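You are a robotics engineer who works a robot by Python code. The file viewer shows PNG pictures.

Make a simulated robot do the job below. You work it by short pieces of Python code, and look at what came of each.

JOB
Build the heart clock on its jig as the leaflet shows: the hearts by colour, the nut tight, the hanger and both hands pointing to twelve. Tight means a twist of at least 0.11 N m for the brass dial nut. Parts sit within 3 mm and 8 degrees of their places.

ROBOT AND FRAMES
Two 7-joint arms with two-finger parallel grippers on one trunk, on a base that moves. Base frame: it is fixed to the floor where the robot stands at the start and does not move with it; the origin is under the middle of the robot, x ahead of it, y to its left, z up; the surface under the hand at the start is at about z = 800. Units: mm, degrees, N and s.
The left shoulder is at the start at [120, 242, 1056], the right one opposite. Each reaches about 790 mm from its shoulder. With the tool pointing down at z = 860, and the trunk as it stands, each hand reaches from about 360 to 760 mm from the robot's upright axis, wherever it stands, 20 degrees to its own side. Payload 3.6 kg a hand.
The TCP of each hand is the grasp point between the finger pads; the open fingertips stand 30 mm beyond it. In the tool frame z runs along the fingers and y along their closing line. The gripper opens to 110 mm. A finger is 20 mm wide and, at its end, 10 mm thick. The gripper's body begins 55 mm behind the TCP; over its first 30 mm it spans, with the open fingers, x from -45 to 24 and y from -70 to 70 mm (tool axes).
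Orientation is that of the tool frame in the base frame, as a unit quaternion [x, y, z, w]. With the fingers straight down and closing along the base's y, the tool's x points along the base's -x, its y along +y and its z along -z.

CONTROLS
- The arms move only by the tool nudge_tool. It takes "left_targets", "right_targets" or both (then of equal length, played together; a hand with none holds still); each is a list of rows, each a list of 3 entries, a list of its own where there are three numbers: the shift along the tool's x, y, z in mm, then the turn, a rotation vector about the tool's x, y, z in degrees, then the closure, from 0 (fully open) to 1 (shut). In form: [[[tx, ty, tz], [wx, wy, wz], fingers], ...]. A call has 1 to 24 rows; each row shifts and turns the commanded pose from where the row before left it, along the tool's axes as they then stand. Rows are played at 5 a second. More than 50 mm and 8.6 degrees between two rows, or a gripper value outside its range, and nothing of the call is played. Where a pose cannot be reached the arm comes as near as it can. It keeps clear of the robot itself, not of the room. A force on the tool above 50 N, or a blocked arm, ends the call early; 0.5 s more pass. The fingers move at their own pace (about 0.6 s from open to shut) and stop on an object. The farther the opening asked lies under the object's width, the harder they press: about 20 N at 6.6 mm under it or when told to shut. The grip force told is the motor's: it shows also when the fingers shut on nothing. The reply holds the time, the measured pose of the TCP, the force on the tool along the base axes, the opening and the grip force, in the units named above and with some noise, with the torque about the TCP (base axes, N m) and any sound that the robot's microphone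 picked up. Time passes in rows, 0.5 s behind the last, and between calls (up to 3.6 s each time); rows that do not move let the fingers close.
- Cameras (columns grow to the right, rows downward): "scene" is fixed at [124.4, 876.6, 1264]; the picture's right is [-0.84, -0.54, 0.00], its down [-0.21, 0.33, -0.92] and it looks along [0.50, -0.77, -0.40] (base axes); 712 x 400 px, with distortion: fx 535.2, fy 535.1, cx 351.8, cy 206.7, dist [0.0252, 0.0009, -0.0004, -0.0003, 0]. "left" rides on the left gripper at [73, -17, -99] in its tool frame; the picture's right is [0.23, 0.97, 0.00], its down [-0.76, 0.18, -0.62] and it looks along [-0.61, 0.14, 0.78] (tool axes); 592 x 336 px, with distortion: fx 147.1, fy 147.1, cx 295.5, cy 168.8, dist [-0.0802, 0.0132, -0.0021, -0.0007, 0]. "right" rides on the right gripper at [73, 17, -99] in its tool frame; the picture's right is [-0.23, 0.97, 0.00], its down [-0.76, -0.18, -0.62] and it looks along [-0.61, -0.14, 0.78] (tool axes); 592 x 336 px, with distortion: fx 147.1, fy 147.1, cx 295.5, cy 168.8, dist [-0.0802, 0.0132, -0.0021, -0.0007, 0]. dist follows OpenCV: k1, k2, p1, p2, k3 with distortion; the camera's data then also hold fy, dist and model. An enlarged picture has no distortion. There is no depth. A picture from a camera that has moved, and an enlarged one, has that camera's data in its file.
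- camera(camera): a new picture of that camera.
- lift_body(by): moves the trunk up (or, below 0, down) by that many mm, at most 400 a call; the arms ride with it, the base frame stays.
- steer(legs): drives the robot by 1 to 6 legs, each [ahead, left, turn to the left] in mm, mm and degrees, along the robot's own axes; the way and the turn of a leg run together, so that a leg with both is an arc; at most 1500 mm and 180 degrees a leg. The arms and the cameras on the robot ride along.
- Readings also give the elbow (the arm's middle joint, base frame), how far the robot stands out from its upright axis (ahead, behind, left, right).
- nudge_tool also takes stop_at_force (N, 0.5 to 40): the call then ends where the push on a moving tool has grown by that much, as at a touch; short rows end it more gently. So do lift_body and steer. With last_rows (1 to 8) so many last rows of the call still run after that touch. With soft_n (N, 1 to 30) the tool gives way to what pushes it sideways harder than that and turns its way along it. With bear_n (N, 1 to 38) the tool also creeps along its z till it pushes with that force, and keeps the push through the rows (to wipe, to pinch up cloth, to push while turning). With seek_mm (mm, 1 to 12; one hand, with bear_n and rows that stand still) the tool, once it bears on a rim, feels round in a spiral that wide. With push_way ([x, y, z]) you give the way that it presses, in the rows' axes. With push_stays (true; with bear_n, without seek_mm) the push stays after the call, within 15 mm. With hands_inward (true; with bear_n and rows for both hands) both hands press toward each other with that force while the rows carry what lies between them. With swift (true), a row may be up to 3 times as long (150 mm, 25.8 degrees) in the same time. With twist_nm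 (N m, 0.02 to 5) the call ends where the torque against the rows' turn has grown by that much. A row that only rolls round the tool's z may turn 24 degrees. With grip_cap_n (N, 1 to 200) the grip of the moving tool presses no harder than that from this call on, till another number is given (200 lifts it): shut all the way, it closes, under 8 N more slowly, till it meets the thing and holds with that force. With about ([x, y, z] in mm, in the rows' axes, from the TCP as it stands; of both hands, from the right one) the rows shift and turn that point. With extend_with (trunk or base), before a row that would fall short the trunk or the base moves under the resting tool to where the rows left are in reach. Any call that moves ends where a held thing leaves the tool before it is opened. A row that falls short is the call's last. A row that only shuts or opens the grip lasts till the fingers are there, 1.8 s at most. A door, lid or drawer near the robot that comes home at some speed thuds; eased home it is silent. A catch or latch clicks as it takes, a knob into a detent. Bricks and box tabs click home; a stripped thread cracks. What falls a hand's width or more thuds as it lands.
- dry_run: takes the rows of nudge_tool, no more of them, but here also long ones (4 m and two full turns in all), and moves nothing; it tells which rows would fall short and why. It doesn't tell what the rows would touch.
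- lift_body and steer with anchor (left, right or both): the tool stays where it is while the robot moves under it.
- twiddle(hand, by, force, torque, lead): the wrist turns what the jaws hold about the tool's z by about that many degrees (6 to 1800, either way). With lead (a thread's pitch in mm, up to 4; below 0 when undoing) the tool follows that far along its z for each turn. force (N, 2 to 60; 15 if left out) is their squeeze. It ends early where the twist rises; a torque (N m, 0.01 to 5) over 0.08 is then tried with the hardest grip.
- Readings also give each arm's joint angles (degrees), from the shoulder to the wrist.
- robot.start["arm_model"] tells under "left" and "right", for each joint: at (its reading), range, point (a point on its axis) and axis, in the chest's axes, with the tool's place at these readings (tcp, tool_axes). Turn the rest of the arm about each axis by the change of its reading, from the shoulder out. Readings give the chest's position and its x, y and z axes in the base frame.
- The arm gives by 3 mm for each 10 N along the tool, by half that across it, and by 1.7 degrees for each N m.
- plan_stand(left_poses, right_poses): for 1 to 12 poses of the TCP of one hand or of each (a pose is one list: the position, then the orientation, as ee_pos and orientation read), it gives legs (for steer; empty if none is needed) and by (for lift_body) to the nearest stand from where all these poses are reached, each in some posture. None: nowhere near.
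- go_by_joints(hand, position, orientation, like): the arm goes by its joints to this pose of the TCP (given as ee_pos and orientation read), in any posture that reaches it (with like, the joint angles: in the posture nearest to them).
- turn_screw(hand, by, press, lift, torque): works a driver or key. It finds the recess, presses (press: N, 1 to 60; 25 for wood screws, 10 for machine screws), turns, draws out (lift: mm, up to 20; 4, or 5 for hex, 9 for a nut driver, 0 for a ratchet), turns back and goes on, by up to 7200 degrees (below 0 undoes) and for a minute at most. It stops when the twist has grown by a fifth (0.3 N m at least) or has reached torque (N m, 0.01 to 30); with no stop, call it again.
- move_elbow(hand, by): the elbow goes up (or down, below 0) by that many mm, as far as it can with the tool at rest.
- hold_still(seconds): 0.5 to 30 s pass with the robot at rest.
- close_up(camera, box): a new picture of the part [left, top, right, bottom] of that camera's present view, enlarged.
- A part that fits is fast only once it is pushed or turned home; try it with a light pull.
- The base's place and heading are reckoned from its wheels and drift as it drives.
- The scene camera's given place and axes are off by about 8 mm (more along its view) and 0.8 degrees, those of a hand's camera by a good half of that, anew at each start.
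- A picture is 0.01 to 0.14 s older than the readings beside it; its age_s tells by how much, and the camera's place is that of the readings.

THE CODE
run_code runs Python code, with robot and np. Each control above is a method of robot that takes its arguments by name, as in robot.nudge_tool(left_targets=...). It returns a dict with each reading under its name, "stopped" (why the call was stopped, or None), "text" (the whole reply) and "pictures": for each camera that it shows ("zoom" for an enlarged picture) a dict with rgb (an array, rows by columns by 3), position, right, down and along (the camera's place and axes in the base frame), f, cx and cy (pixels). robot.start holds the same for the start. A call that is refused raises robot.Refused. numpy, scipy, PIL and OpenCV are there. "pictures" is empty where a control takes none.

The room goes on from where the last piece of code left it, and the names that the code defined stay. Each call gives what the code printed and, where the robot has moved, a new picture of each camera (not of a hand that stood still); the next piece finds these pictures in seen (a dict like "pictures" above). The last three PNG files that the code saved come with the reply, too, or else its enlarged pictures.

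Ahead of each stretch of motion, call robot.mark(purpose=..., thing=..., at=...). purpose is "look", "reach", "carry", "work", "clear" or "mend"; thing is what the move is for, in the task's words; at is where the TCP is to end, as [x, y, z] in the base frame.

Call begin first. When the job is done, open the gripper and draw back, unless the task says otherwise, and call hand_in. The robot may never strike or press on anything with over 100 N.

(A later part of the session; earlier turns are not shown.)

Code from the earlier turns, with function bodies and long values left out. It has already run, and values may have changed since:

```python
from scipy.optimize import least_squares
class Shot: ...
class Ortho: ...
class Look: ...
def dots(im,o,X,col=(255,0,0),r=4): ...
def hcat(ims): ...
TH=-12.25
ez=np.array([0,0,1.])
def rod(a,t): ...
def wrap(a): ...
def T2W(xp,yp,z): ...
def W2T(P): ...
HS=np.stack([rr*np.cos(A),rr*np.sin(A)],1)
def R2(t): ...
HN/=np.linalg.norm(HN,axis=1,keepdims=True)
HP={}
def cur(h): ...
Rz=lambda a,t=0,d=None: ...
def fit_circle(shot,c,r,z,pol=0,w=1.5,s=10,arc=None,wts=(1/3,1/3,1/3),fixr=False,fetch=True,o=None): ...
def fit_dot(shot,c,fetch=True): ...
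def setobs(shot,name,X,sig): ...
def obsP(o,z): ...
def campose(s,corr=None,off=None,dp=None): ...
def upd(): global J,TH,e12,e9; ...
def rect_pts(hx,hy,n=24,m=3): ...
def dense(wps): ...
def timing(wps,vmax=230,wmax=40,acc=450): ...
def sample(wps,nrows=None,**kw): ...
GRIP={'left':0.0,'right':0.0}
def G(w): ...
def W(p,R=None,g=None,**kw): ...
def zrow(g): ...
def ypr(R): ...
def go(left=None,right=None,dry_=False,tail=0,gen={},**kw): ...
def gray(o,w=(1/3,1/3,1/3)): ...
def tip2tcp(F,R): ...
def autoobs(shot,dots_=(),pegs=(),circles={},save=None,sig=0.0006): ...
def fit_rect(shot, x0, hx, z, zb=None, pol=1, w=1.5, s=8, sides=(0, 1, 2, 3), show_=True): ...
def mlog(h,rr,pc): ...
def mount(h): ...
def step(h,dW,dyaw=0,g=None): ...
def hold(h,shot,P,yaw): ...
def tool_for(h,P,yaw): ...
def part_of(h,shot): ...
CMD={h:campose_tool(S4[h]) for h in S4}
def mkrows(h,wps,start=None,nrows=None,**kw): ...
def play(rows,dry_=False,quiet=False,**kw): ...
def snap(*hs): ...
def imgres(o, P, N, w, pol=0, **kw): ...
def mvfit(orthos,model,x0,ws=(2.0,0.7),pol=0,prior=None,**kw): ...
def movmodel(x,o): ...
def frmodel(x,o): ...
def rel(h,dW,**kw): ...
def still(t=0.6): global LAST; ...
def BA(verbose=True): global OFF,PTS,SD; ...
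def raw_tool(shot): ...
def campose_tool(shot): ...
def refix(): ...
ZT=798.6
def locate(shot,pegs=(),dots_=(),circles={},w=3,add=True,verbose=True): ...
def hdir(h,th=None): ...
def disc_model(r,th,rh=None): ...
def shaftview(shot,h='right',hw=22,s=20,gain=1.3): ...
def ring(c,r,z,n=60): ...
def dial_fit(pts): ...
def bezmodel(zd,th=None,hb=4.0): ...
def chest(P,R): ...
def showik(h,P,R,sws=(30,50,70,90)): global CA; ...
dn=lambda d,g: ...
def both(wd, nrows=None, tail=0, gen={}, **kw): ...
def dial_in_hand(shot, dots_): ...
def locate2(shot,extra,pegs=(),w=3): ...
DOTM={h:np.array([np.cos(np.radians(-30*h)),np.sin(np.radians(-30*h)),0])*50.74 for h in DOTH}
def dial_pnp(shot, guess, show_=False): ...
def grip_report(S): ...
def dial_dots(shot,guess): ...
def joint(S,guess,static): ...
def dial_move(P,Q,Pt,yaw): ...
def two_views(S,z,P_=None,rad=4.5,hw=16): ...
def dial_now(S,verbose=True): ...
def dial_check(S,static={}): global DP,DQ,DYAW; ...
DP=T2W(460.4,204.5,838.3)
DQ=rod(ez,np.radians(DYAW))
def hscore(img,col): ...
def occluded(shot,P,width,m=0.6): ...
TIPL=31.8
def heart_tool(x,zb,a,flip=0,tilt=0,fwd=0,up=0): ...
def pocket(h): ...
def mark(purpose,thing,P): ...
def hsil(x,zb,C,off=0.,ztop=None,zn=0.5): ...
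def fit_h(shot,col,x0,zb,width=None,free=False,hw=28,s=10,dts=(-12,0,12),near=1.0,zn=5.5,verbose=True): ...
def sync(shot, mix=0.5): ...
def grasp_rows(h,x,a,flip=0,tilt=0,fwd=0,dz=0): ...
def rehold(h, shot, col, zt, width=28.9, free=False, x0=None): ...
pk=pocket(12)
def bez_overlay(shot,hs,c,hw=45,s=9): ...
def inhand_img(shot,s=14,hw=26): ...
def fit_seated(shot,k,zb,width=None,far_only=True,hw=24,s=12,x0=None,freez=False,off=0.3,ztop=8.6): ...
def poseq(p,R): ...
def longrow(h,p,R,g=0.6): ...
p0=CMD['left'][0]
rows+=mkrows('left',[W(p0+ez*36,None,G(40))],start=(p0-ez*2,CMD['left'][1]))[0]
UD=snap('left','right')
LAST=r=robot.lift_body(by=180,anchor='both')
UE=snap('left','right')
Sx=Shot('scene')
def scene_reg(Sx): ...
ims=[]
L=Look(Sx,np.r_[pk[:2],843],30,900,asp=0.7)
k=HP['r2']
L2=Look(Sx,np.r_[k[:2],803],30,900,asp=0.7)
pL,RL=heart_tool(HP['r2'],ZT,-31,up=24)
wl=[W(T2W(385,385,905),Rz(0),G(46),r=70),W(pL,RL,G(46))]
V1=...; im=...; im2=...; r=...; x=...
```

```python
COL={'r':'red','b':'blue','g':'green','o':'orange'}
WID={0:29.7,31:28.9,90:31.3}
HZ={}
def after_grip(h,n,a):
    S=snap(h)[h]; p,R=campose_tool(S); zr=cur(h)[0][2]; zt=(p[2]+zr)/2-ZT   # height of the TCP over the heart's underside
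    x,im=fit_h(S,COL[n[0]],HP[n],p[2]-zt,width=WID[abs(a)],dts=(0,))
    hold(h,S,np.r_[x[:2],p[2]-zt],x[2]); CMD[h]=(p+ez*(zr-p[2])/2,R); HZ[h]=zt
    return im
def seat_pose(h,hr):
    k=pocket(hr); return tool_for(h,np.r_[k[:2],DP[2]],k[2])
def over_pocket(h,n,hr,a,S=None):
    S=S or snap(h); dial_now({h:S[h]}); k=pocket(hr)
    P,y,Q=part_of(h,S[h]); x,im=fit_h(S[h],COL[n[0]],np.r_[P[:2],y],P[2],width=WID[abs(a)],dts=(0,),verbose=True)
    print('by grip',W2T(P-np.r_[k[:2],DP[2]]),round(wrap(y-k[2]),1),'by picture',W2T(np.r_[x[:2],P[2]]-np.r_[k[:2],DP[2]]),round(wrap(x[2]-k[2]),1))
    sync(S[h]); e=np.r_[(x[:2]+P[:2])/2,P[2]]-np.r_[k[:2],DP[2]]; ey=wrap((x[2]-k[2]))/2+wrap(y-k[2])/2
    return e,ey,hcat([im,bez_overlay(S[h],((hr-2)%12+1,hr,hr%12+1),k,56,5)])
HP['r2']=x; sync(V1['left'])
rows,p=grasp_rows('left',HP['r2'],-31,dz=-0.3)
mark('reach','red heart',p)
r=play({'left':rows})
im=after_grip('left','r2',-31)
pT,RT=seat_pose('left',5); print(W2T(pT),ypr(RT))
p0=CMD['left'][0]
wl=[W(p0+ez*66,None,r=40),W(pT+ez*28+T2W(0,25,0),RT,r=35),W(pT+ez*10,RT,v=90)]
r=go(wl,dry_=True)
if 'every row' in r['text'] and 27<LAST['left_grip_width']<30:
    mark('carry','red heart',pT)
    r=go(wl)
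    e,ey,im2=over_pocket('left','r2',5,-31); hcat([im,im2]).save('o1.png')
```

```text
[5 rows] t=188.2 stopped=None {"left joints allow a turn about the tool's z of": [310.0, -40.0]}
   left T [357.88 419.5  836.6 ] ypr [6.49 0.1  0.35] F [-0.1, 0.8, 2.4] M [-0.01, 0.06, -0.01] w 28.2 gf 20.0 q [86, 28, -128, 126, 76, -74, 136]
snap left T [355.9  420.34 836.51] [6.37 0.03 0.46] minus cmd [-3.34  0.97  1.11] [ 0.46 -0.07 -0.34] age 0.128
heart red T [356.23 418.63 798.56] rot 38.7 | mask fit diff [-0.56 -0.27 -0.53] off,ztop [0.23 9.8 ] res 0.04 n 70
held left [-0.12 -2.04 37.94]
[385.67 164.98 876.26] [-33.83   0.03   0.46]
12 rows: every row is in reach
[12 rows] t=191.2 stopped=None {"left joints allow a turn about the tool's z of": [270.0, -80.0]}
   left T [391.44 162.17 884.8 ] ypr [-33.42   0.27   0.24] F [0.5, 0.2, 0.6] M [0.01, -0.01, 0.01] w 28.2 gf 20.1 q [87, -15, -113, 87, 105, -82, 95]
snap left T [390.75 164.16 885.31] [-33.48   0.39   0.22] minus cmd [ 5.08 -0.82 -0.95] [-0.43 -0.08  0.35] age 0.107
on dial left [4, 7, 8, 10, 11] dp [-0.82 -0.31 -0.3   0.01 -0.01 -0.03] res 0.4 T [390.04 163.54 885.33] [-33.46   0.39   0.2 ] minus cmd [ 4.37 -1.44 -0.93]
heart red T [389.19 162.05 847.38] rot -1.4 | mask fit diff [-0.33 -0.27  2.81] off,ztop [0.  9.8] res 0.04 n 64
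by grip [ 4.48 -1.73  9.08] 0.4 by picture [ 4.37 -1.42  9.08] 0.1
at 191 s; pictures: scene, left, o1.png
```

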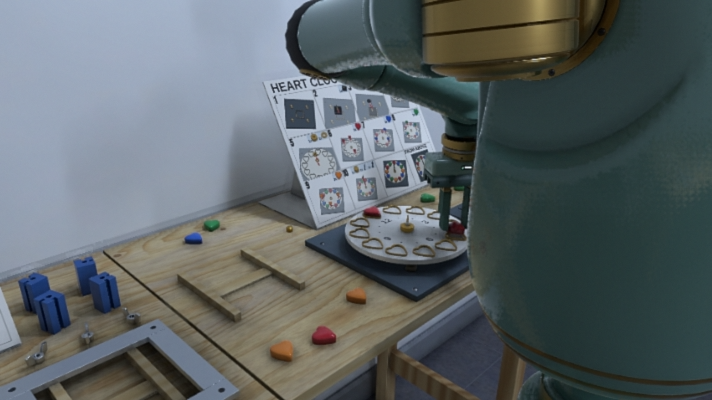

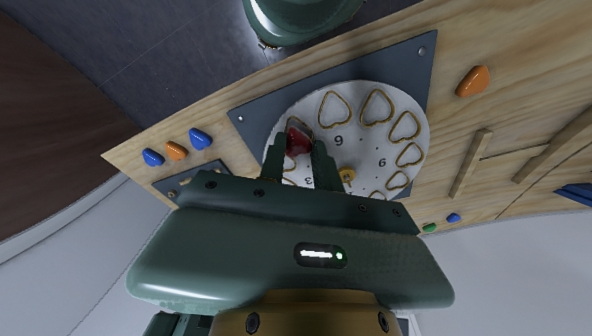

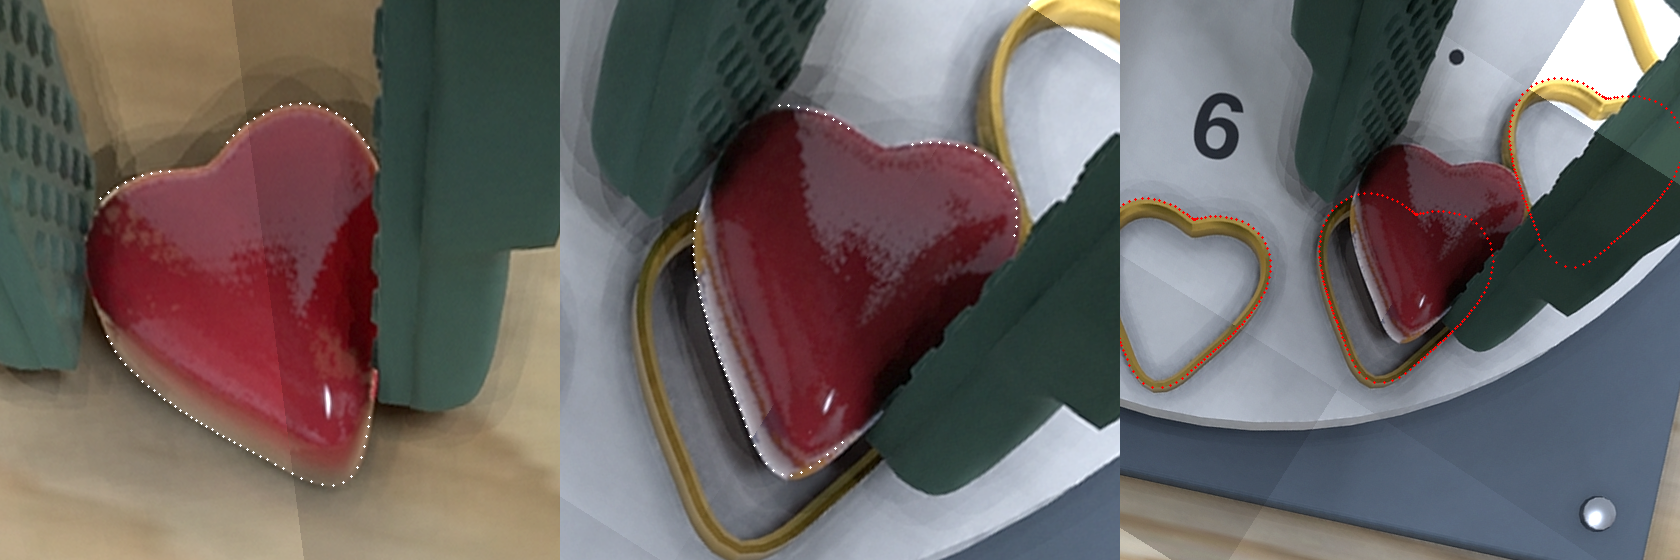

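```python
def lower_rows(h,e,ey,bias=(0,0),extra=2.2):
    p,R=CMD[h]; d=np.r_[-e[:2],0]+T2W(bias[0],bias[1],0); R2_=rod(ez,np.radians(-ey))@R
    return mkrows(h,[W(p+d-ez*max(e[2]-6.0,0.5),R2_,r=1.5,v=25),W(p+d-ez*(e[2]+extra),R2_,v=20)])[0],p+d-ez*e[2]
def seated_report(h,n,hr,a):
    S=snap(h); dial_now(S); k=pocket(hr); P,y,Q=part_of(h,S[h]); print('by grip',W2T(P-np.r_[k[:2],DP[2]]),round(wrap(y-k[2]),1)); sync(S[h])
    return S,P-np.r_[k[:2],DP[2]]
rows,p=lower_rows('left',e,ey,bias=(-0.3,0))
mark('carry','red heart',p)
r=play({'left':rows},stop_at_force=5)
S,e=seated_report('left','r2',5,-31)
hcat([inhand_img(S['left']),bez_overlay(S['left'],(4,5,6),pocket(5),30,12)]).save('o1.png')
```

```text
[4 rows] t=192.7 stopped=stopped in row 4 (left hand): the force on the tool changed by as much as was asked; the commanded pose now lies on the row's line, as far along as the tool got {"left joints allow a turn about the tool's z of": [270.0, -80.0], 'stopped in row 4 (left hand)': "the force on the tool changed by as much as was asked; the commanded pose now lies on the row's line, as far along as the tool got"}
   left T [385.59 166.02 877.4 ] ypr [-33.93   0.47   0.07] F [0.5, -3.0, 1.8] M [-0.12, -0.02, 0.0] w 28.2 gf 19.8 q [86, -14, -114, 88, 103, -81, 95]
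snap left T [384.36 165.81 877.22] [-33.99   0.49   0.18] minus cmd [-1.23 -0.21 -0.18] [ 0.06 -0.09 -0.05] age 0.118
on dial left [4, 7, 8, 10, 11] dp [ 0.48  0.26  1.15 -0.01  0.02 -0.1 ] res 0.6 T [385.42 165.96 876.49] [-33.9    0.5    0.13] minus cmd [-0.17 -0.05 -0.91]
by grip [-0.12  0.63  0.25] -0.1
at 193 s; pictures: scene, left, o1.png
```

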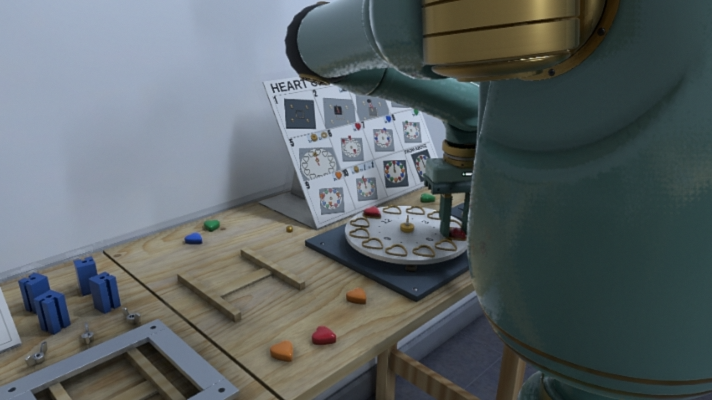

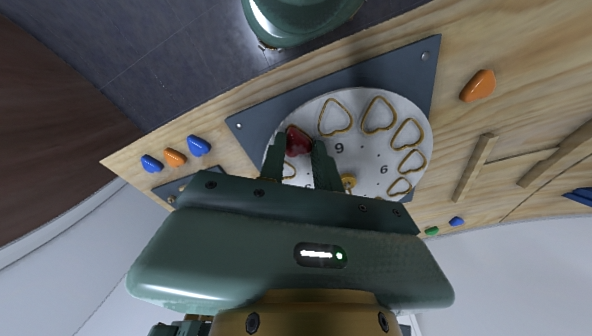

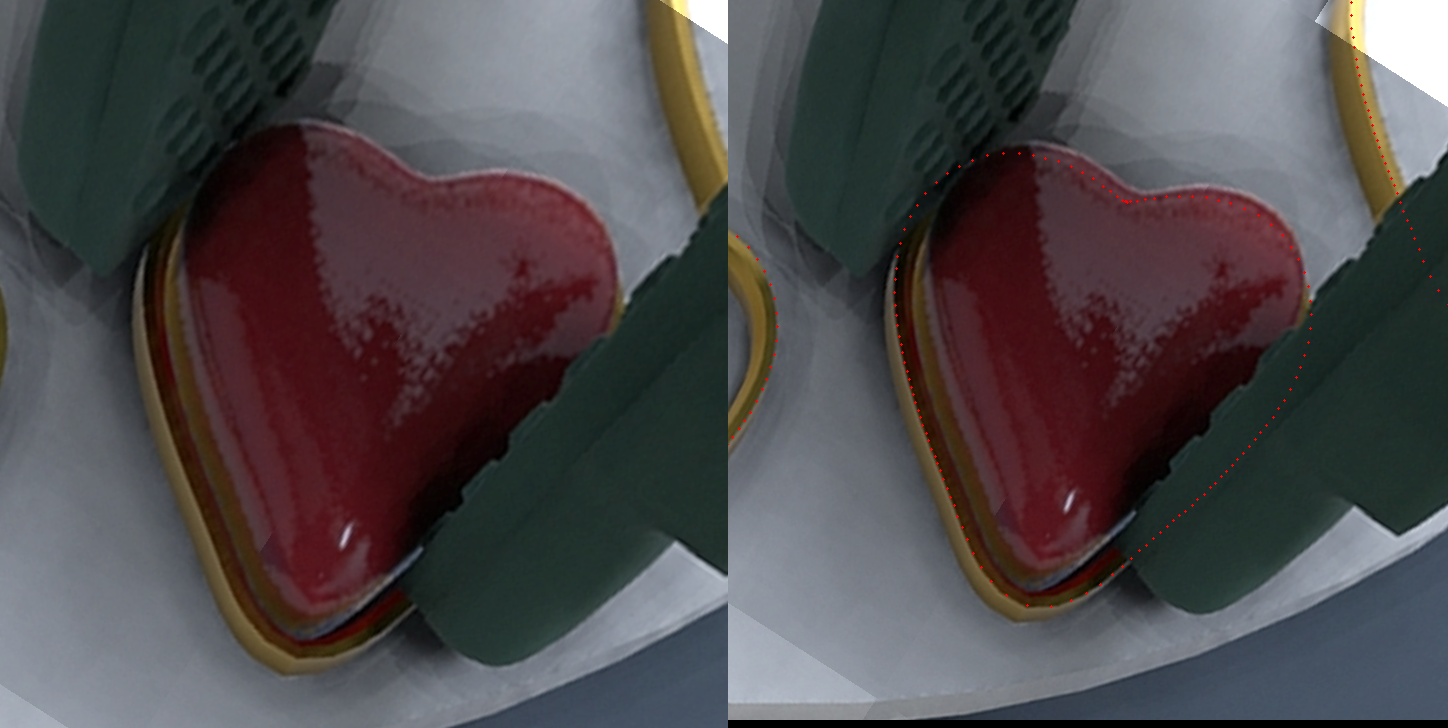

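```python
ims=[]
for n in ('b1','o3','b2'):
    x,im=fit_h(S['left'],COL[n[0]],HP[n],ZT,hw=32,s=8,zn=2); ims.append(im); print(n,W2T(np.r_[HP[n][:2],0]),HP[n][2]-TH); globals()['x_'+n]=x
hcat(ims).save('o1.png')
def leave_rows(h,wps,open_to=37.5,**kw):
    return [zrow(G(open_to))]+mkrows_g(h,wps,G(open_to),**kw)
def mkrows_g(h,wps,g0,**kw):
    old=GRIP[h]; GRIP[h]=g0
    try: return mkrows(h,wps,**kw)[0]
    finally: GRIP[h]=old
p0=CMD['left'][0]
pL,RL=heart_tool(HP['r1'],ZT,-31,up=24)
rowsL=leave_rows('left',[W(p0+ez*30,None,G(37.5),r=16),W(T2W(378,440,903),RL,G(46),r=60),W(pL,RL,G(46))])
pR,RR_=heart_tool(x_b1,ZT,31,1,up=24); print(W2T(pR),ypr(RR_))
rr=mkrows('right',[W(T2W(385,18,895),RR_,G(46),r=50),W(pR,RR_,G(46))])[0]
rowsR=[zrow(GRIP['right'])]*(len(rowsL)-len(rr))+rr
r=play({'left':rowsL,'right':rowsR},dry_=True)
```

```text
heart blue T [358.99  22.98 798.6 ] rot 2.3 | mask fit diff [ 0.   -0.17 -0.49] off,ztop [0.  9.8] res 0.09 n 103
b1 [359.87  23.41   0.  ] 2.1451004149645847
heart orange T [361.37 -29.53 798.6 ] rot 1.3 | mask fit diff [-0.45  0.67 -0.57] off,ztop [0.29 9.8 ] res 0.09 n 90
o3 [360.97 -27.9    0.  ] 2.2958649691392097
heart blue T [355.92 -79.85 798.6 ] rot -8.7 | mask fit diff [-0.21 -0.59 -0.89] off,ztop [-0.   10.14] res 0.09 n 103
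b2 [356.79 -80.62   0.  ] -8.446716715218873
[361.27  21.7  859.7 ] [-146.68   -0.      0.  ]
13 rows: every row is in reach
at 193 s; pictures: scene, o1.png
```

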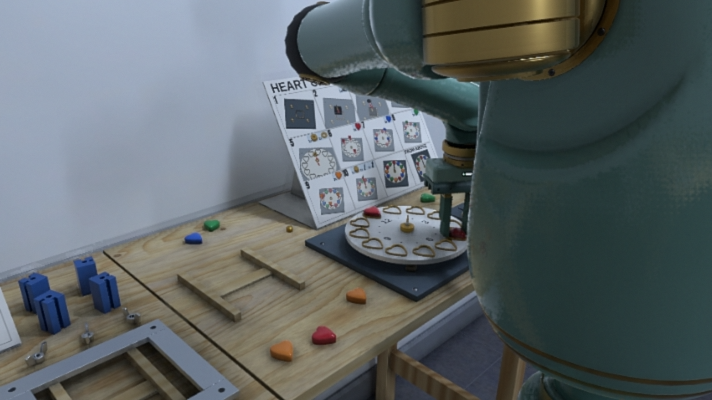

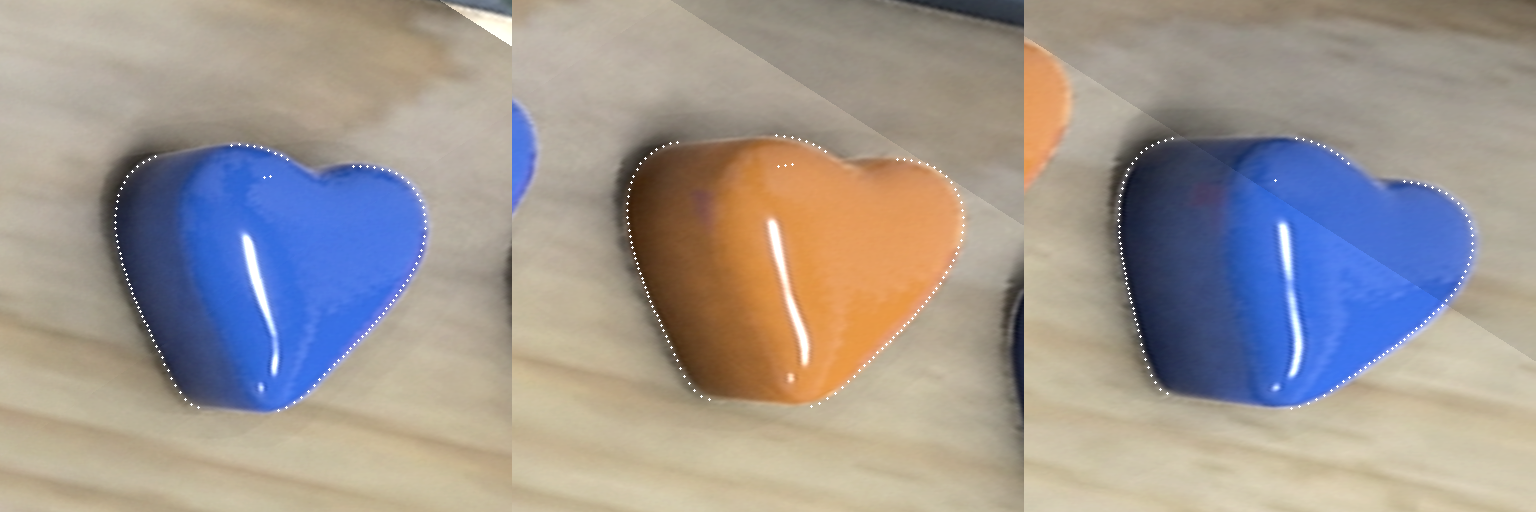

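```python
for n in ('b1','o3','b2'): HP[n]=globals()['x_'+n]
def finger_poly(p,R,w,z):
    out=[]
    for sgn in (-1,1):
        c=[(-10.3,w/2),(10.3,w/2),(10.3,w/2+10),(-10.3,w/2+10)]
        pts=np.concatenate([np.linspace(c[i],c[(i+1)%4],12) for i in range(4)])
        Q=p+np.c_[pts[:,0],sgn*pts[:,1],np.full(len(pts),TIPL)]@R.T; Q[:,2]=z; out.append(Q)
    return np.concatenate(out)
o=Ortho(S['left'],805,T2W(385,-28,0)[:2],[65,100],7); im=o.pil(None,1.2,0.9)
for n,a,fl in (('b1',31,1),('b2',-31,1)):
    p,R=heart_tool(HP[n],ZT,a,fl); dots(im,o,finger_poly(p,R,38,805),(255,0,0),1)
im.save('o1.png')
```

```text
at 193 s; pictures: o1.png
```

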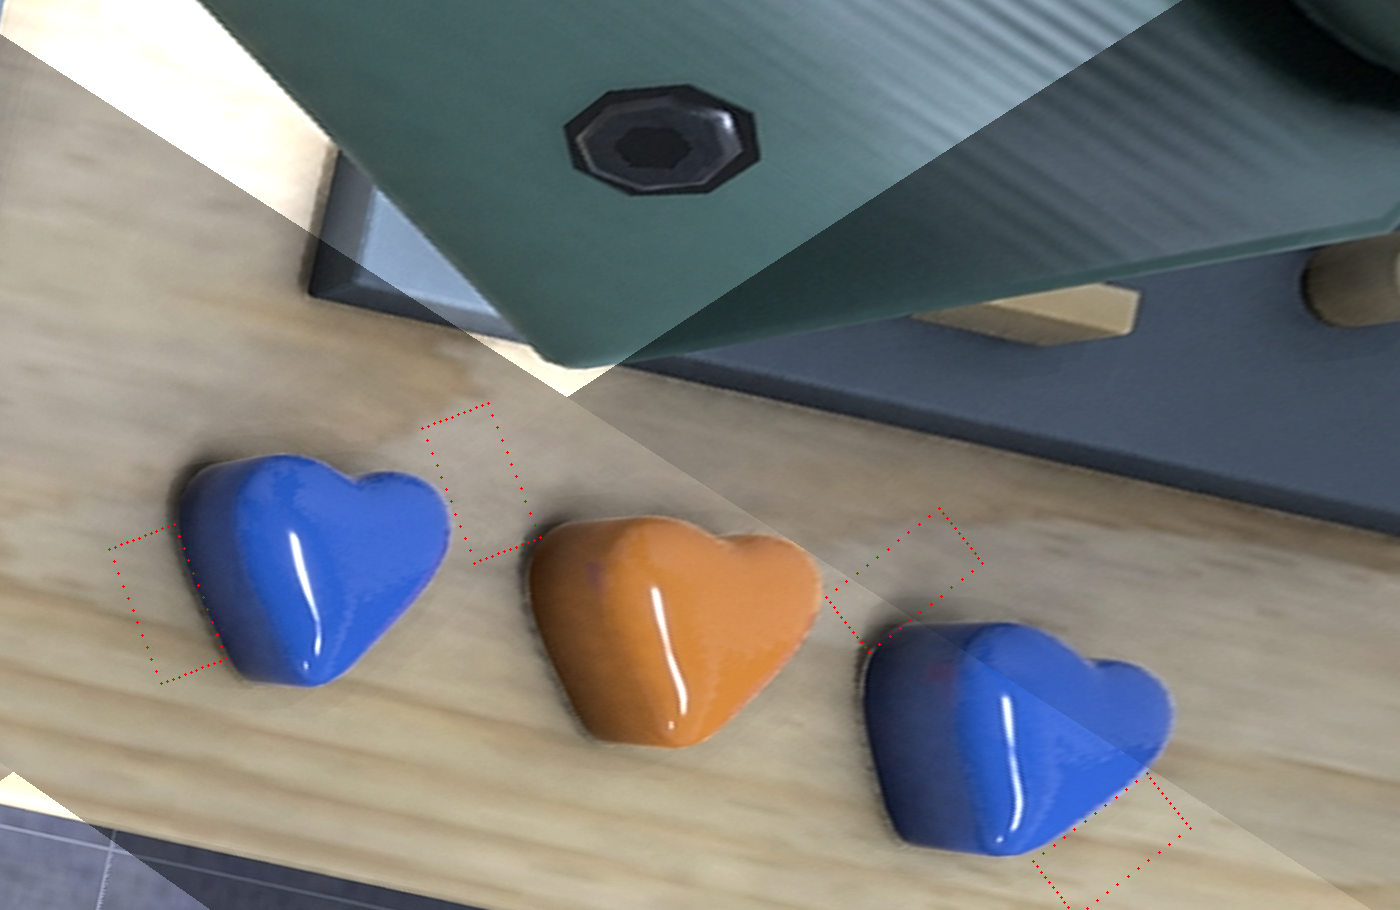

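```python
mark('reach','red heart',pL-ez*24)
r=play({'left':rowsL,'right':rowsR})
V2=snap('left','right')
xl,im=fit_h(V2['left'],'red',HP['r1'],ZT,width=46); xr,im2=fit_h(V2['right'],'blue',HP['b1'],ZT,width=46); hcat([im,im2]).save('o1.png')
```

```text
[13 rows] t=196.4 stopped=None {"left joints allow a turn about the tool's z of": [280.0, -60.0], "right joints allow a turn about the tool's z of": [160.0, -210.0]}
   left T [375.67 489.96 863.1 ] ypr [-7.81 -0.49  0.15] F [-0.3, 0.1, -0.7] M [-0.03, -0.04, -0.04] w 45.4 gf 0.3 q [89, 46, -126, 130, 79, -75, 107]
   right T [358.75  22.58 860.9 ] ypr [-147.04   -0.      0.  ] F [0.3, 0.4, 0.4] M [0.03, -0.02, -0.03] w 46.4 gf 0.0 q [76, 66, -114, 134, -150, 79, 22]
snap left T [372.77 490.96 861.76] [-7.92 -0.45  0.24] minus cmd [-0.53  2.83  2.06] [ 0.38  0.34 -0.02] age 0.113
snap right T [359.92  22.1  859.5 ] [-146.96   -0.13   -0.02] minus cmd [-1.35  0.4  -0.2 ] [ 0.06 -0.12 -0.27] age 0.112
heart red T [370.51 485.67 798.6 ] rot 23.6 | mask fit diff [-0.14 -0.11  0.13] off,ztop [-0.   9.8] res 0.06 n 94
heart blue T [359.26  22.25 798.6 ] rot 3.1 | mask fit diff [-0.11 -0.07 -0.04] off,ztop [0.  9.8] res 0.08 n 108
at 196 s; pictures: scene, right, left, o1.png
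```

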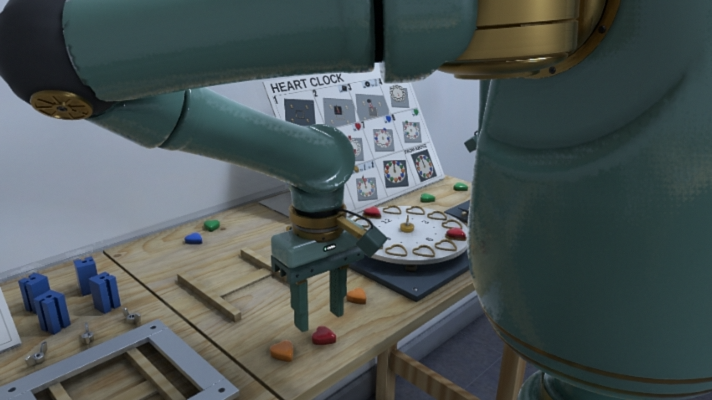

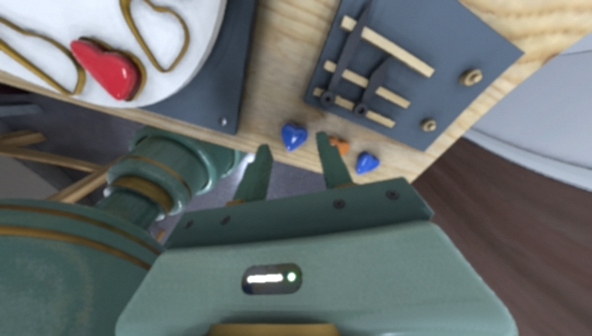

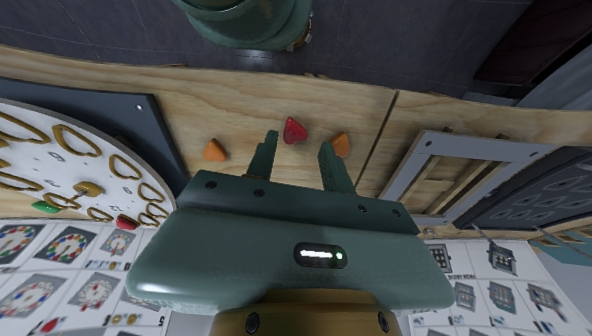

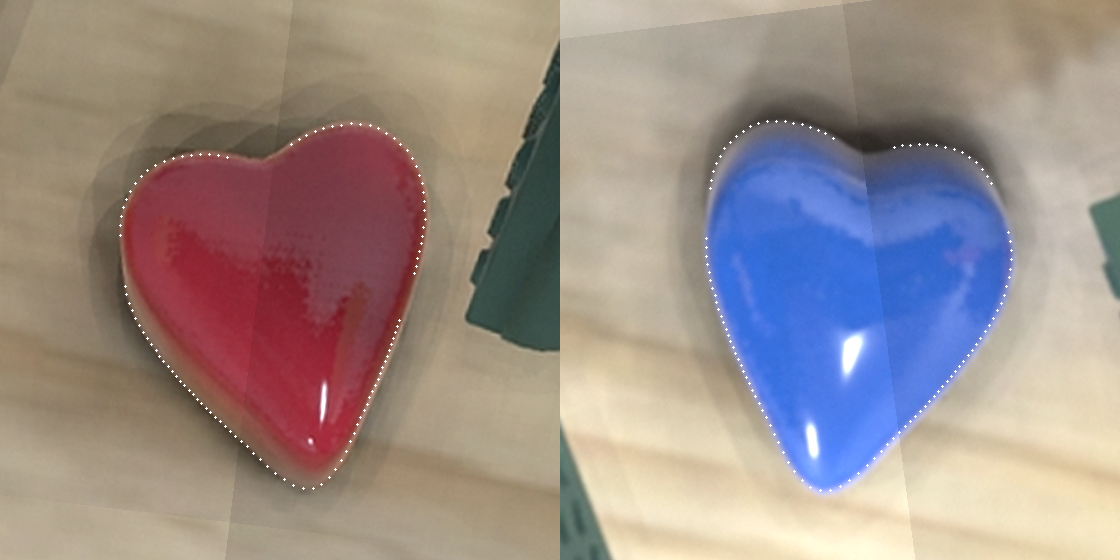

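```python
def sync_z(S):
    h=S.cam; p,R=campose_tool(S); CMD[h]=(p+ez*(cur(h)[0][2]-p[2])/2,R)
HP['r1']=xl; HP['b1']=xr; sync_z(V2['left']); sync_z(V2['right'])
rows,p=grasp_rows('left',HP['r1'],-31,dz=-0.3)
rowsR,pr=grasp_rows('right',HP['b1'],31,1,dz=-0.3)
mark('reach','red heart',p)
r=play({'left':rows})
chain=CMD['left']
im=after_grip('left','r1',-31)
CMD['left']=((CMD['left'][0]+chain[0])/2,CMD['left'][1])
pT,RT=seat_pose('left',10); print(W2T(pT),ypr(RT))
p0=CMD['left'][0]
wl=[W(p0+ez*60,None,r=40),W(pT+ez*28+T2W(-12,20,0),RT,r=35),W(pT+ez*10.5,RT,v=90)]
rowsL=mkrows('left',wl)[0]
rowsR=[zrow(GRIP['right'])]*(len(rowsL)-len(rowsR)-1)+rowsR+[zrow(rowsR[-1][2])]
r=play({'left':rowsL,'right':rowsR},dry_=True)
if 'every row' in r['text'] and 27<LAST['left_grip_width']<30:
    mark('carry','red heart',pT)
    r=play({'left':rowsL,'right':rowsR},grip_cap_n=200)
    chainR=CMD['right']
    im3=after_grip('right','b1',31)
    e,ey,im2=over_pocket('left','r1',10,-31); hcat([im,im2]).save('o1.png'); im3.save('o2.png')
```

```text
[5 rows] t=198.1 stopped=None {"left joints allow a turn about the tool's z of": [290.0, -70.0]}
   left T [372.75 486.88 836.4 ] ypr [-7.11  0.19 -0.43] F [0.1, -0.3, 0.2] M [-0.03, 0.0, 0.01] w 28.3 gf 14.4 q [84, 44, -126, 127, 73, -73, 108]
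snap left T [372.74 487.01 835.22] [-7.05  0.2  -0.39] minus cmd [ 0.74 -0.8  -0.18] [-0.43 -0.06  0.37] age 0.114
heart red T [372.35 484.82 798.01] rot 23.8 | mask fit diff [-0.65  0.05 -0.42] off,ztop [0.16 9.8 ] res 0.03 n 67
held left [ 0.24 -1.97 37.22]
[506.62 279.65 875.51] [-32.37   0.2   -0.39]
11 rows: every row is in reach
[11 rows] t=200.9 stopped=None {"left joints allow a turn about the tool's z of": [250.0, -120.0], "right joints allow a turn about the tool's z of": [170.0, -210.0]}
   left T [506.17 275.84 883.1 ] ypr [-32.55  -0.12  -0.3 ] F [0.3, 0.8, -0.2] M [0.01, -0.02, 0.0] w 27.9 gf 19.1 q [88, 5, -111, 86, 106, -80, 73]
   right T [360.43  21.   836.4 ] ypr [-145.87    0.34   -0.07] F [-0.4, -0.2, 0.2] M [-0.01, -0.01, 0.02] w 28.4 gf 19.4 q [73, 64, -115, 130, -151, 76, 22]
snap right T [360.44  21.47 838.54] [-145.91    0.27   -0.14] minus cmd [-1.11  0.45  3.14] [ 0.03  0.3  -0.04] age 0.126
heart blue T [357.27  22.73 799.67] rot 4.2 | mask fit diff [-0.47  0.13  0.4 ] off,ztop [0.2 9.8] res 0.04 n 71
held right [-1.73 -2.74 38.89]
snap left T [504.88 276.43 882.21] [-32.62  -0.09  -0.16] minus cmd [-1.74 -3.22 -3.8 ] [ 0.36  0.04 -0.24] age 0.127
on dial left [1, 2, 4, 5, 7, 8, 10, 11] dp [ 0.31  0.91  0.51  0.    0.1  -0.08] res 0.6 T [506.02 276.58 882.37] [-32.49  -0.1   -0.13] minus cmd [-0.6  -3.07 -3.64]
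heart red T [504.4  275.1  845.15] rot -1.5 | mask fit diff [ 0.32 -0.46  2.95] off,ztop [0.  9.8] res 0.04 n 71
by grip [-0.68 -2.82  6.85] -0.1 by picture [-0.93 -2.72  6.85] 0.0
at 201 s; pictures: scene, right, left, o1.png, o2.png
```

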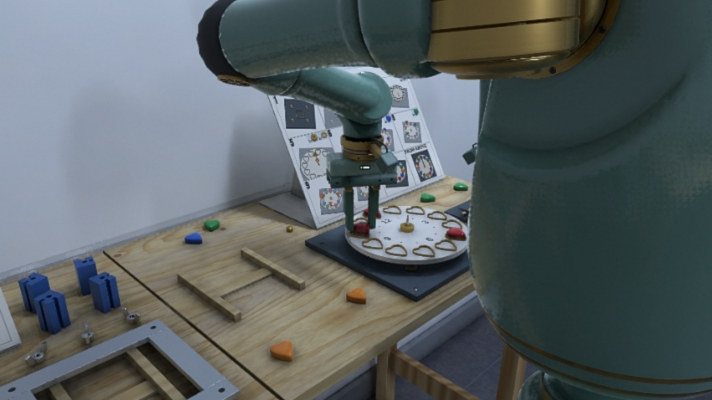

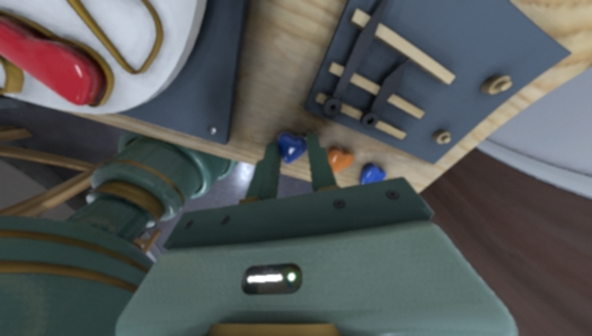

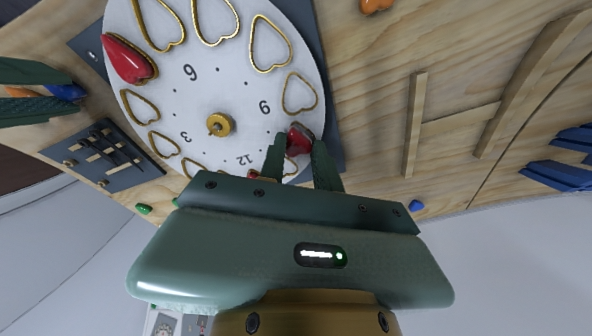

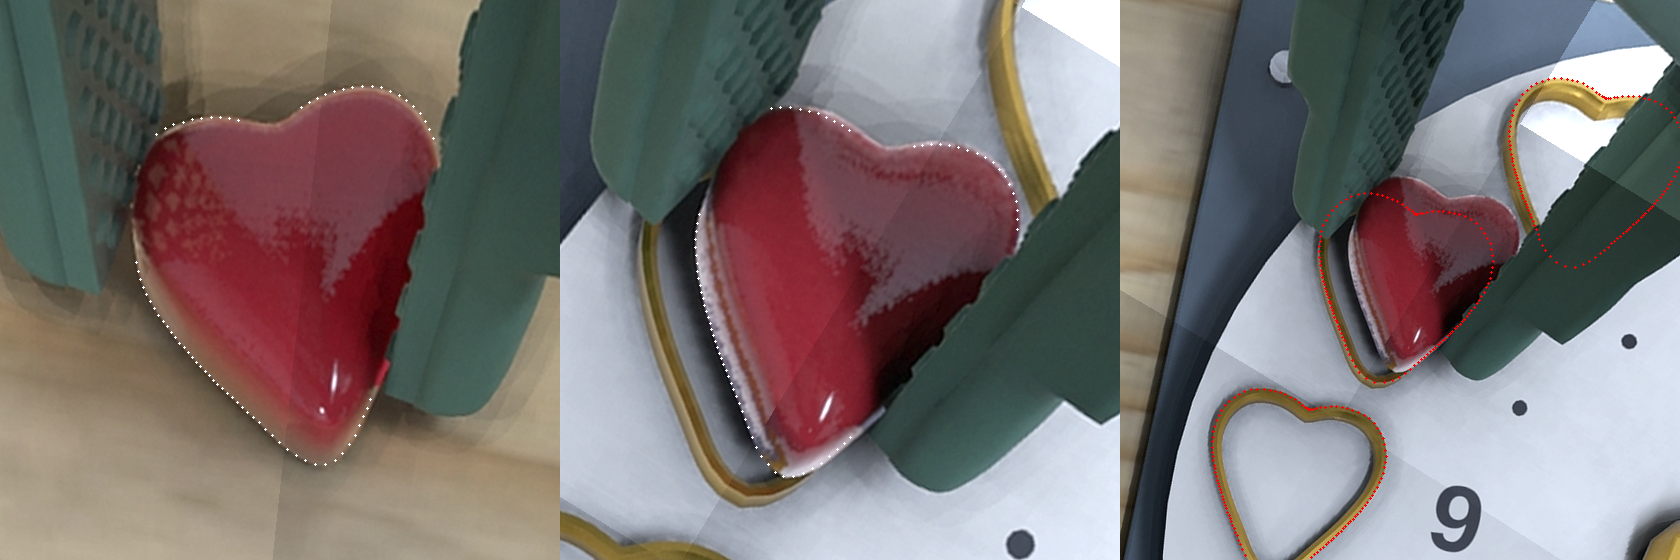

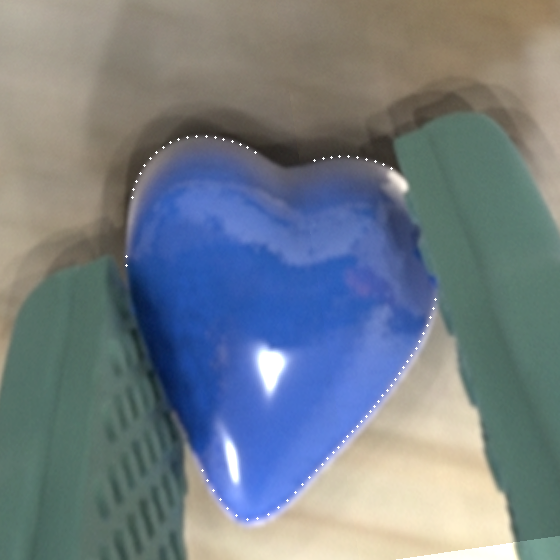

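```python
rows,p=lower_rows('left',e,ey,bias=(0,-0.3))
mark('carry','red heart',p)
r=play({'left':rows},stop_at_force=5)
S,e=seated_report('left','r1',10,-31)
hcat([inhand_img(S['left']),bez_overlay(S['left'],(9,10,11),pocket(10),30,12)]).save('o1.png')
print('right',W2T(cur('right')[0]),LAST['right_force'])
```

```text
[3 rows] t=202.2 stopped=stopped in row 3 (left hand): the force on the tool changed by as much as was asked; the commanded pose now lies on the row's line, as far along as the tool got {"left joints allow a turn about the tool's z of": [250.0, -120.0], 'stopped in row 3 (left hand)': "the force on the tool changed by as much as was asked; the commanded pose now lies on the row's line, as far along as the tool got"}
   left T [507.43 278.98 877.3 ] ypr [-32.55  -0.12  -0.3 ] F [-1.9, 0.3, 1.2] M [-0.02, 0.04, -0.03] w 27.9 gf 19.5 q [87, 6, -111, 85, 105, -80, 73]
snap left T [507.24 279.8  877.15] [-32.53  -0.06  -0.13] minus cmd [-0.19  0.82 -0.15] [ 0.08 -0.16  0.02] age 0.115
on dial left [1, 2, 4, 5, 7, 8, 10, 11] dp [-0.39 -0.4   0.48  0.07  0.07 -0.08] res 0.6 T [507.04 279.62 876.44] [-32.42  -0.13  -0.14] minus cmd [-0.39  0.64 -0.86]
by grip [0.33 0.23 0.92] -0.0
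right [360.43  21.   836.  ] [0.5, 0.4, -0.5]
at 202 s; pictures: scene, left, o1.png
```

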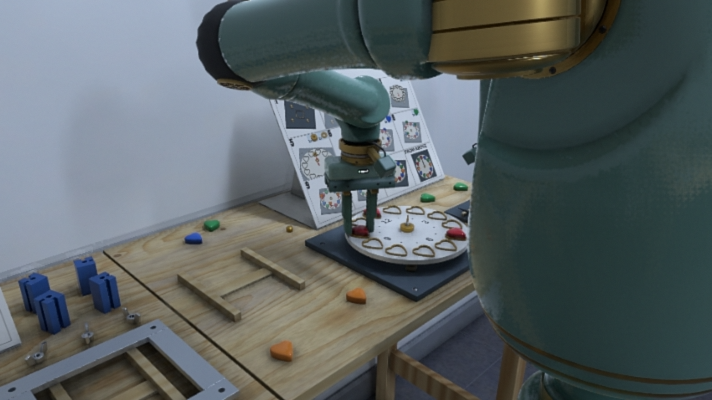

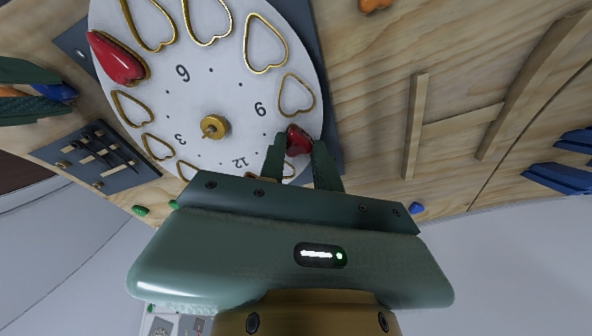

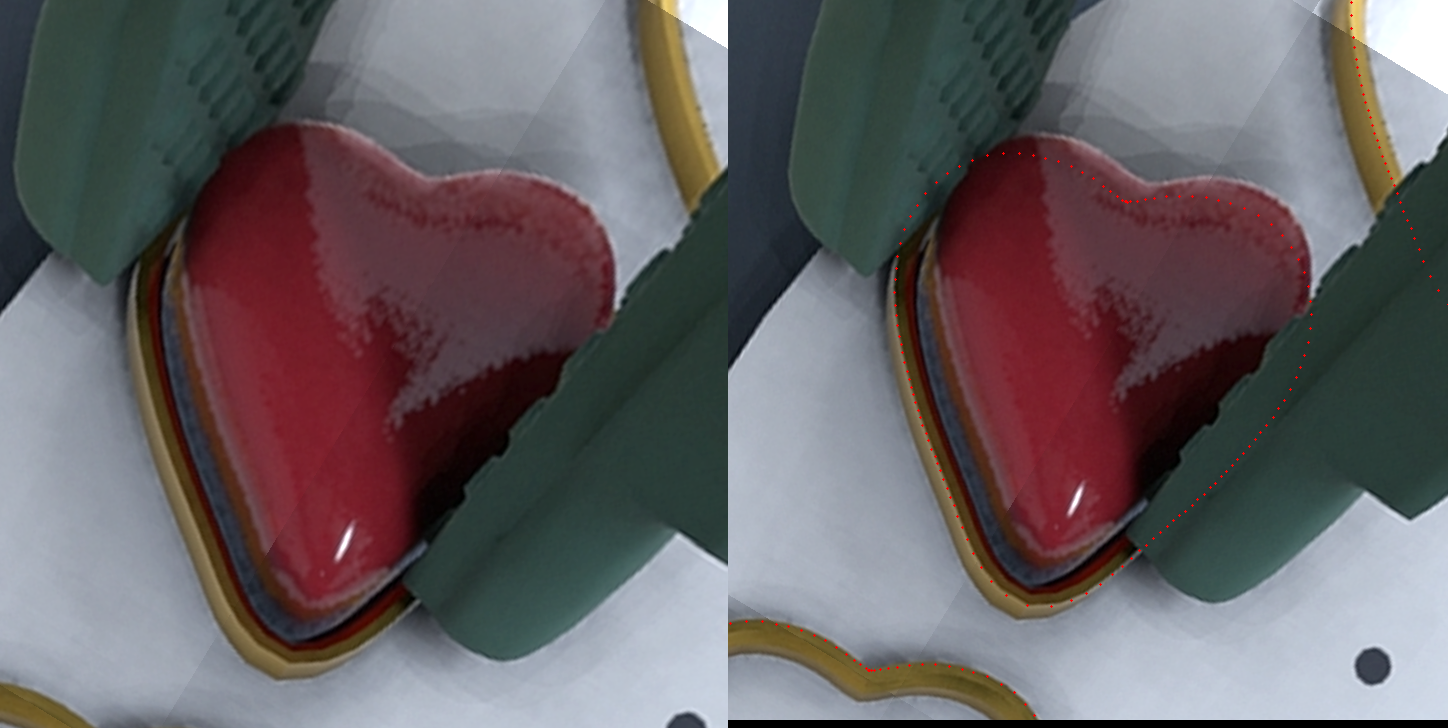

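```python
p0=CMD['left'][0]
pB,RB_=heart_tool(HP['bF'],ZT,-31,up=24); print(W2T(pB),ypr(RB_))
rowsL=leave_rows('left',[W(p0+ez*30,None,G(37.5),r=16),W(T2W(680,425,895),RB_,G(46))])
CMD['right']=((CMD['right'][0]+chainR[0])/2,CMD['right'][1])
pT,RT=seat_pose('right',1); print(W2T(pT),ypr(RT))
p1=CMD['right'][0]
rr=mkrows('right',[W(p1+ez*62,None,r=40),W(pT+ez*30+T2W(-18,-14,0),RT,r=35),W(pT+ez*13,RT,v=90)])[0]
rowsR=[zrow(GRIP['right'])]*1+rr
print(len(rowsL),len(rowsR))
r=play({'left':rowsL,'right':rowsR},dry_=True)
if 'every row' in r['text']:
    mark('carry','blue heart',pT)
    r=play({'left':rowsL,'right':rowsR})
    e,ey,im2=over_pocket('right','b1',1,31); im2.save('o1.png')
```

```text
[753.8  463.47 859.7 ] [-17.05  -0.     0.  ]
[536.76 157.98 877.17] [-151.64    0.27   -0.14]
10 12
12 rows: every row is in reach
[12 rows] t=205.3 stopped=None {"left joints allow a turn about the tool's z of": [220.0, -140.0], "right joints allow a turn about the tool's z of": [180.0, -200.0]}
   left T [681.82 424.72 896.2 ] ypr [-17.1    0.11   0.03] F [-0.2, 0.5, -0.6] M [0.01, -0.01, 0.0] w 45.1 gf 0.0 q [84, 10, -102, 46, 116, -86, 44]
   right T [535.95 157.77 890.3 ] ypr [-151.34    0.11   -0.02] F [0.5, -0.1, -0.4] M [0.01, 0.02, 0.0] w 28.4 gf 19.3 q [82, 32, -101, 98, -130, 88, 16]
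snap right T [534.32 158.75 891.05] [-151.31    0.14   -0.02] minus cmd [-2.44  0.77  0.88] [-0.08 -0.16  0.33] age 0.127
on dial right [2, 7, 8, 10, 11] dp [ 0.17 -1.47  0.38  0.04  0.06 -0.05] res 0.7 T [535.34 158.71 889.78] [-151.24    0.11    0.01] minus cmd [-1.41  0.73 -0.39]
heart blue T [531.85 159.86 850.9 ] rot -2.9 | mask fit diff [-0.06  0.18  1.15] off,ztop [0.  9.8] res 0.07 n 53
by grip [-1.28  0.67 12.6 ] 0.4 by picture [-1.88  0.3  12.6 ] -1.4
at 205 s; pictures: scene, right, left, o1.png
```

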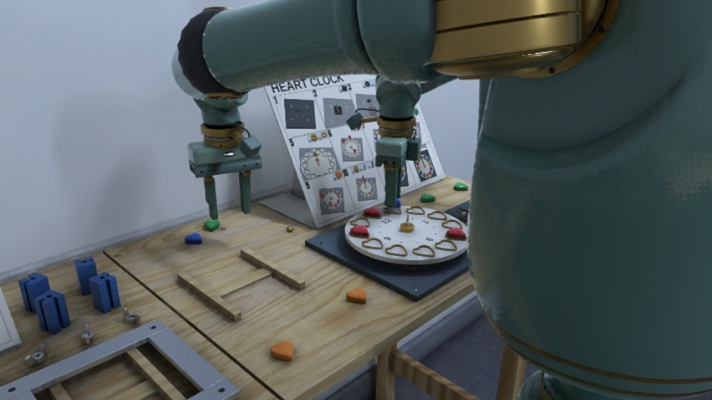

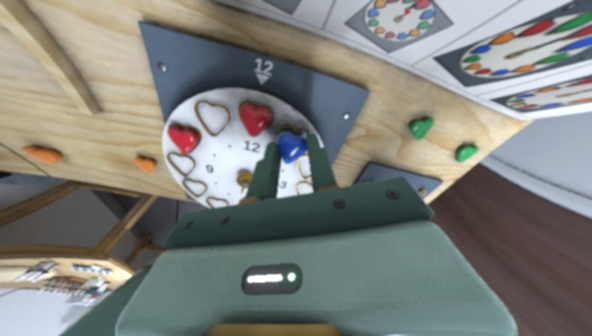

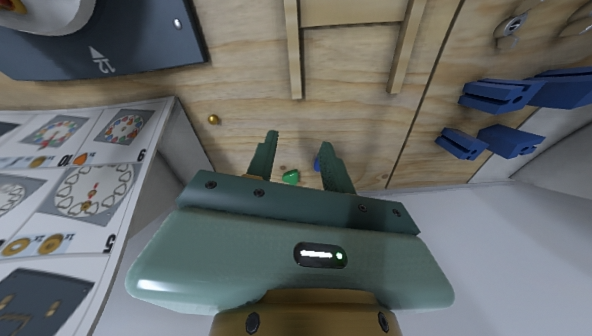

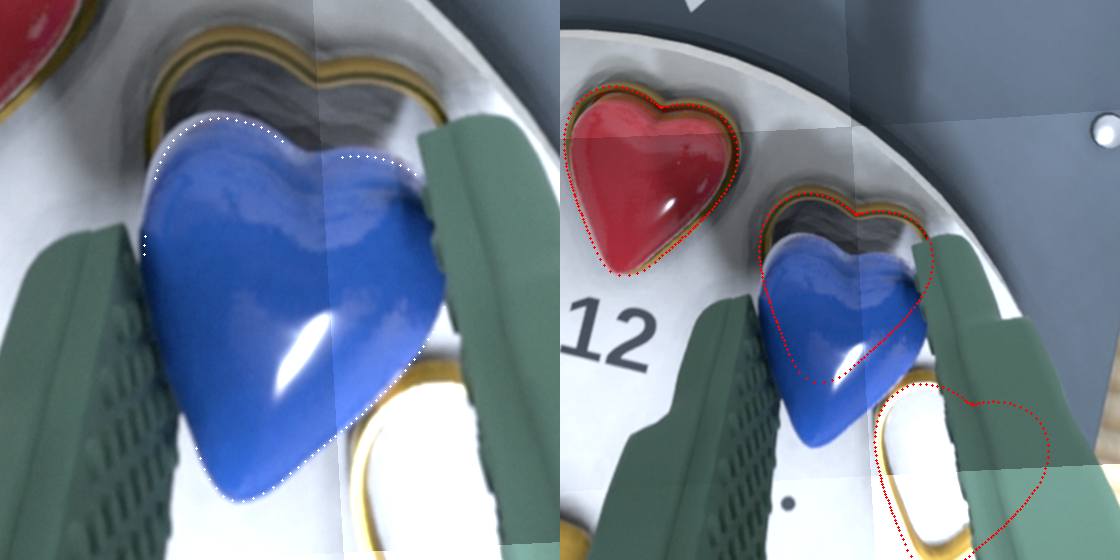

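```python
e=T2W(-1.0,0.75,13.0); ey=0.2
rows,p=lower_rows('right',e,ey)
mark('carry','blue heart',p)
r=play({'right':rows},stop_at_force=5)
S,e=seated_report('right','b1',1,31)
hcat([inhand_img(S['right']),bez_overlay(S['right'],(12,1,2),pocket(1),30,12)]).save('o1.png')
```

```text
[4 rows] t=206.8 stopped=stopped in row 4 (right hand): the force on the tool changed by as much as was asked; the commanded pose now lies on the row's line, as far along as the tool got {"right joints allow a turn about the tool's z of": [180.0, -200.0], 'stopped in row 4 (right hand)': "the force on the tool changed by as much as was asked; the commanded pose now lies on the row's line, as far along as the tool got"}
   right T [537.01 158.51 880.7 ] ypr [-151.9     0.24    0.08] F [-0.4, 0.1, -0.9] M [-0.01, 0.02, 0.0] w 28.4 gf 19.8 q [81, 32, -101, 96, -131, 87, 16]
snap right T [538.42 157.3  879.87] [-151.82    0.02    0.06] minus cmd [ 1.41 -1.22 -0.83] [ 0.08 -0.21  0.08] age 0.121
on dial right [2, 7, 8, 10, 11] dp [-0.9  -0.09  0.87 -0.03 -0.04  0.08] res 0.7 T [537.66 158.12 879.18] [-151.92    0.05    0.07] minus cmd [ 0.65 -0.4  -1.52]
by grip [1.1  0.09 1.99] -0.3
at 207 s; pictures: scene, right, o1.png
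```

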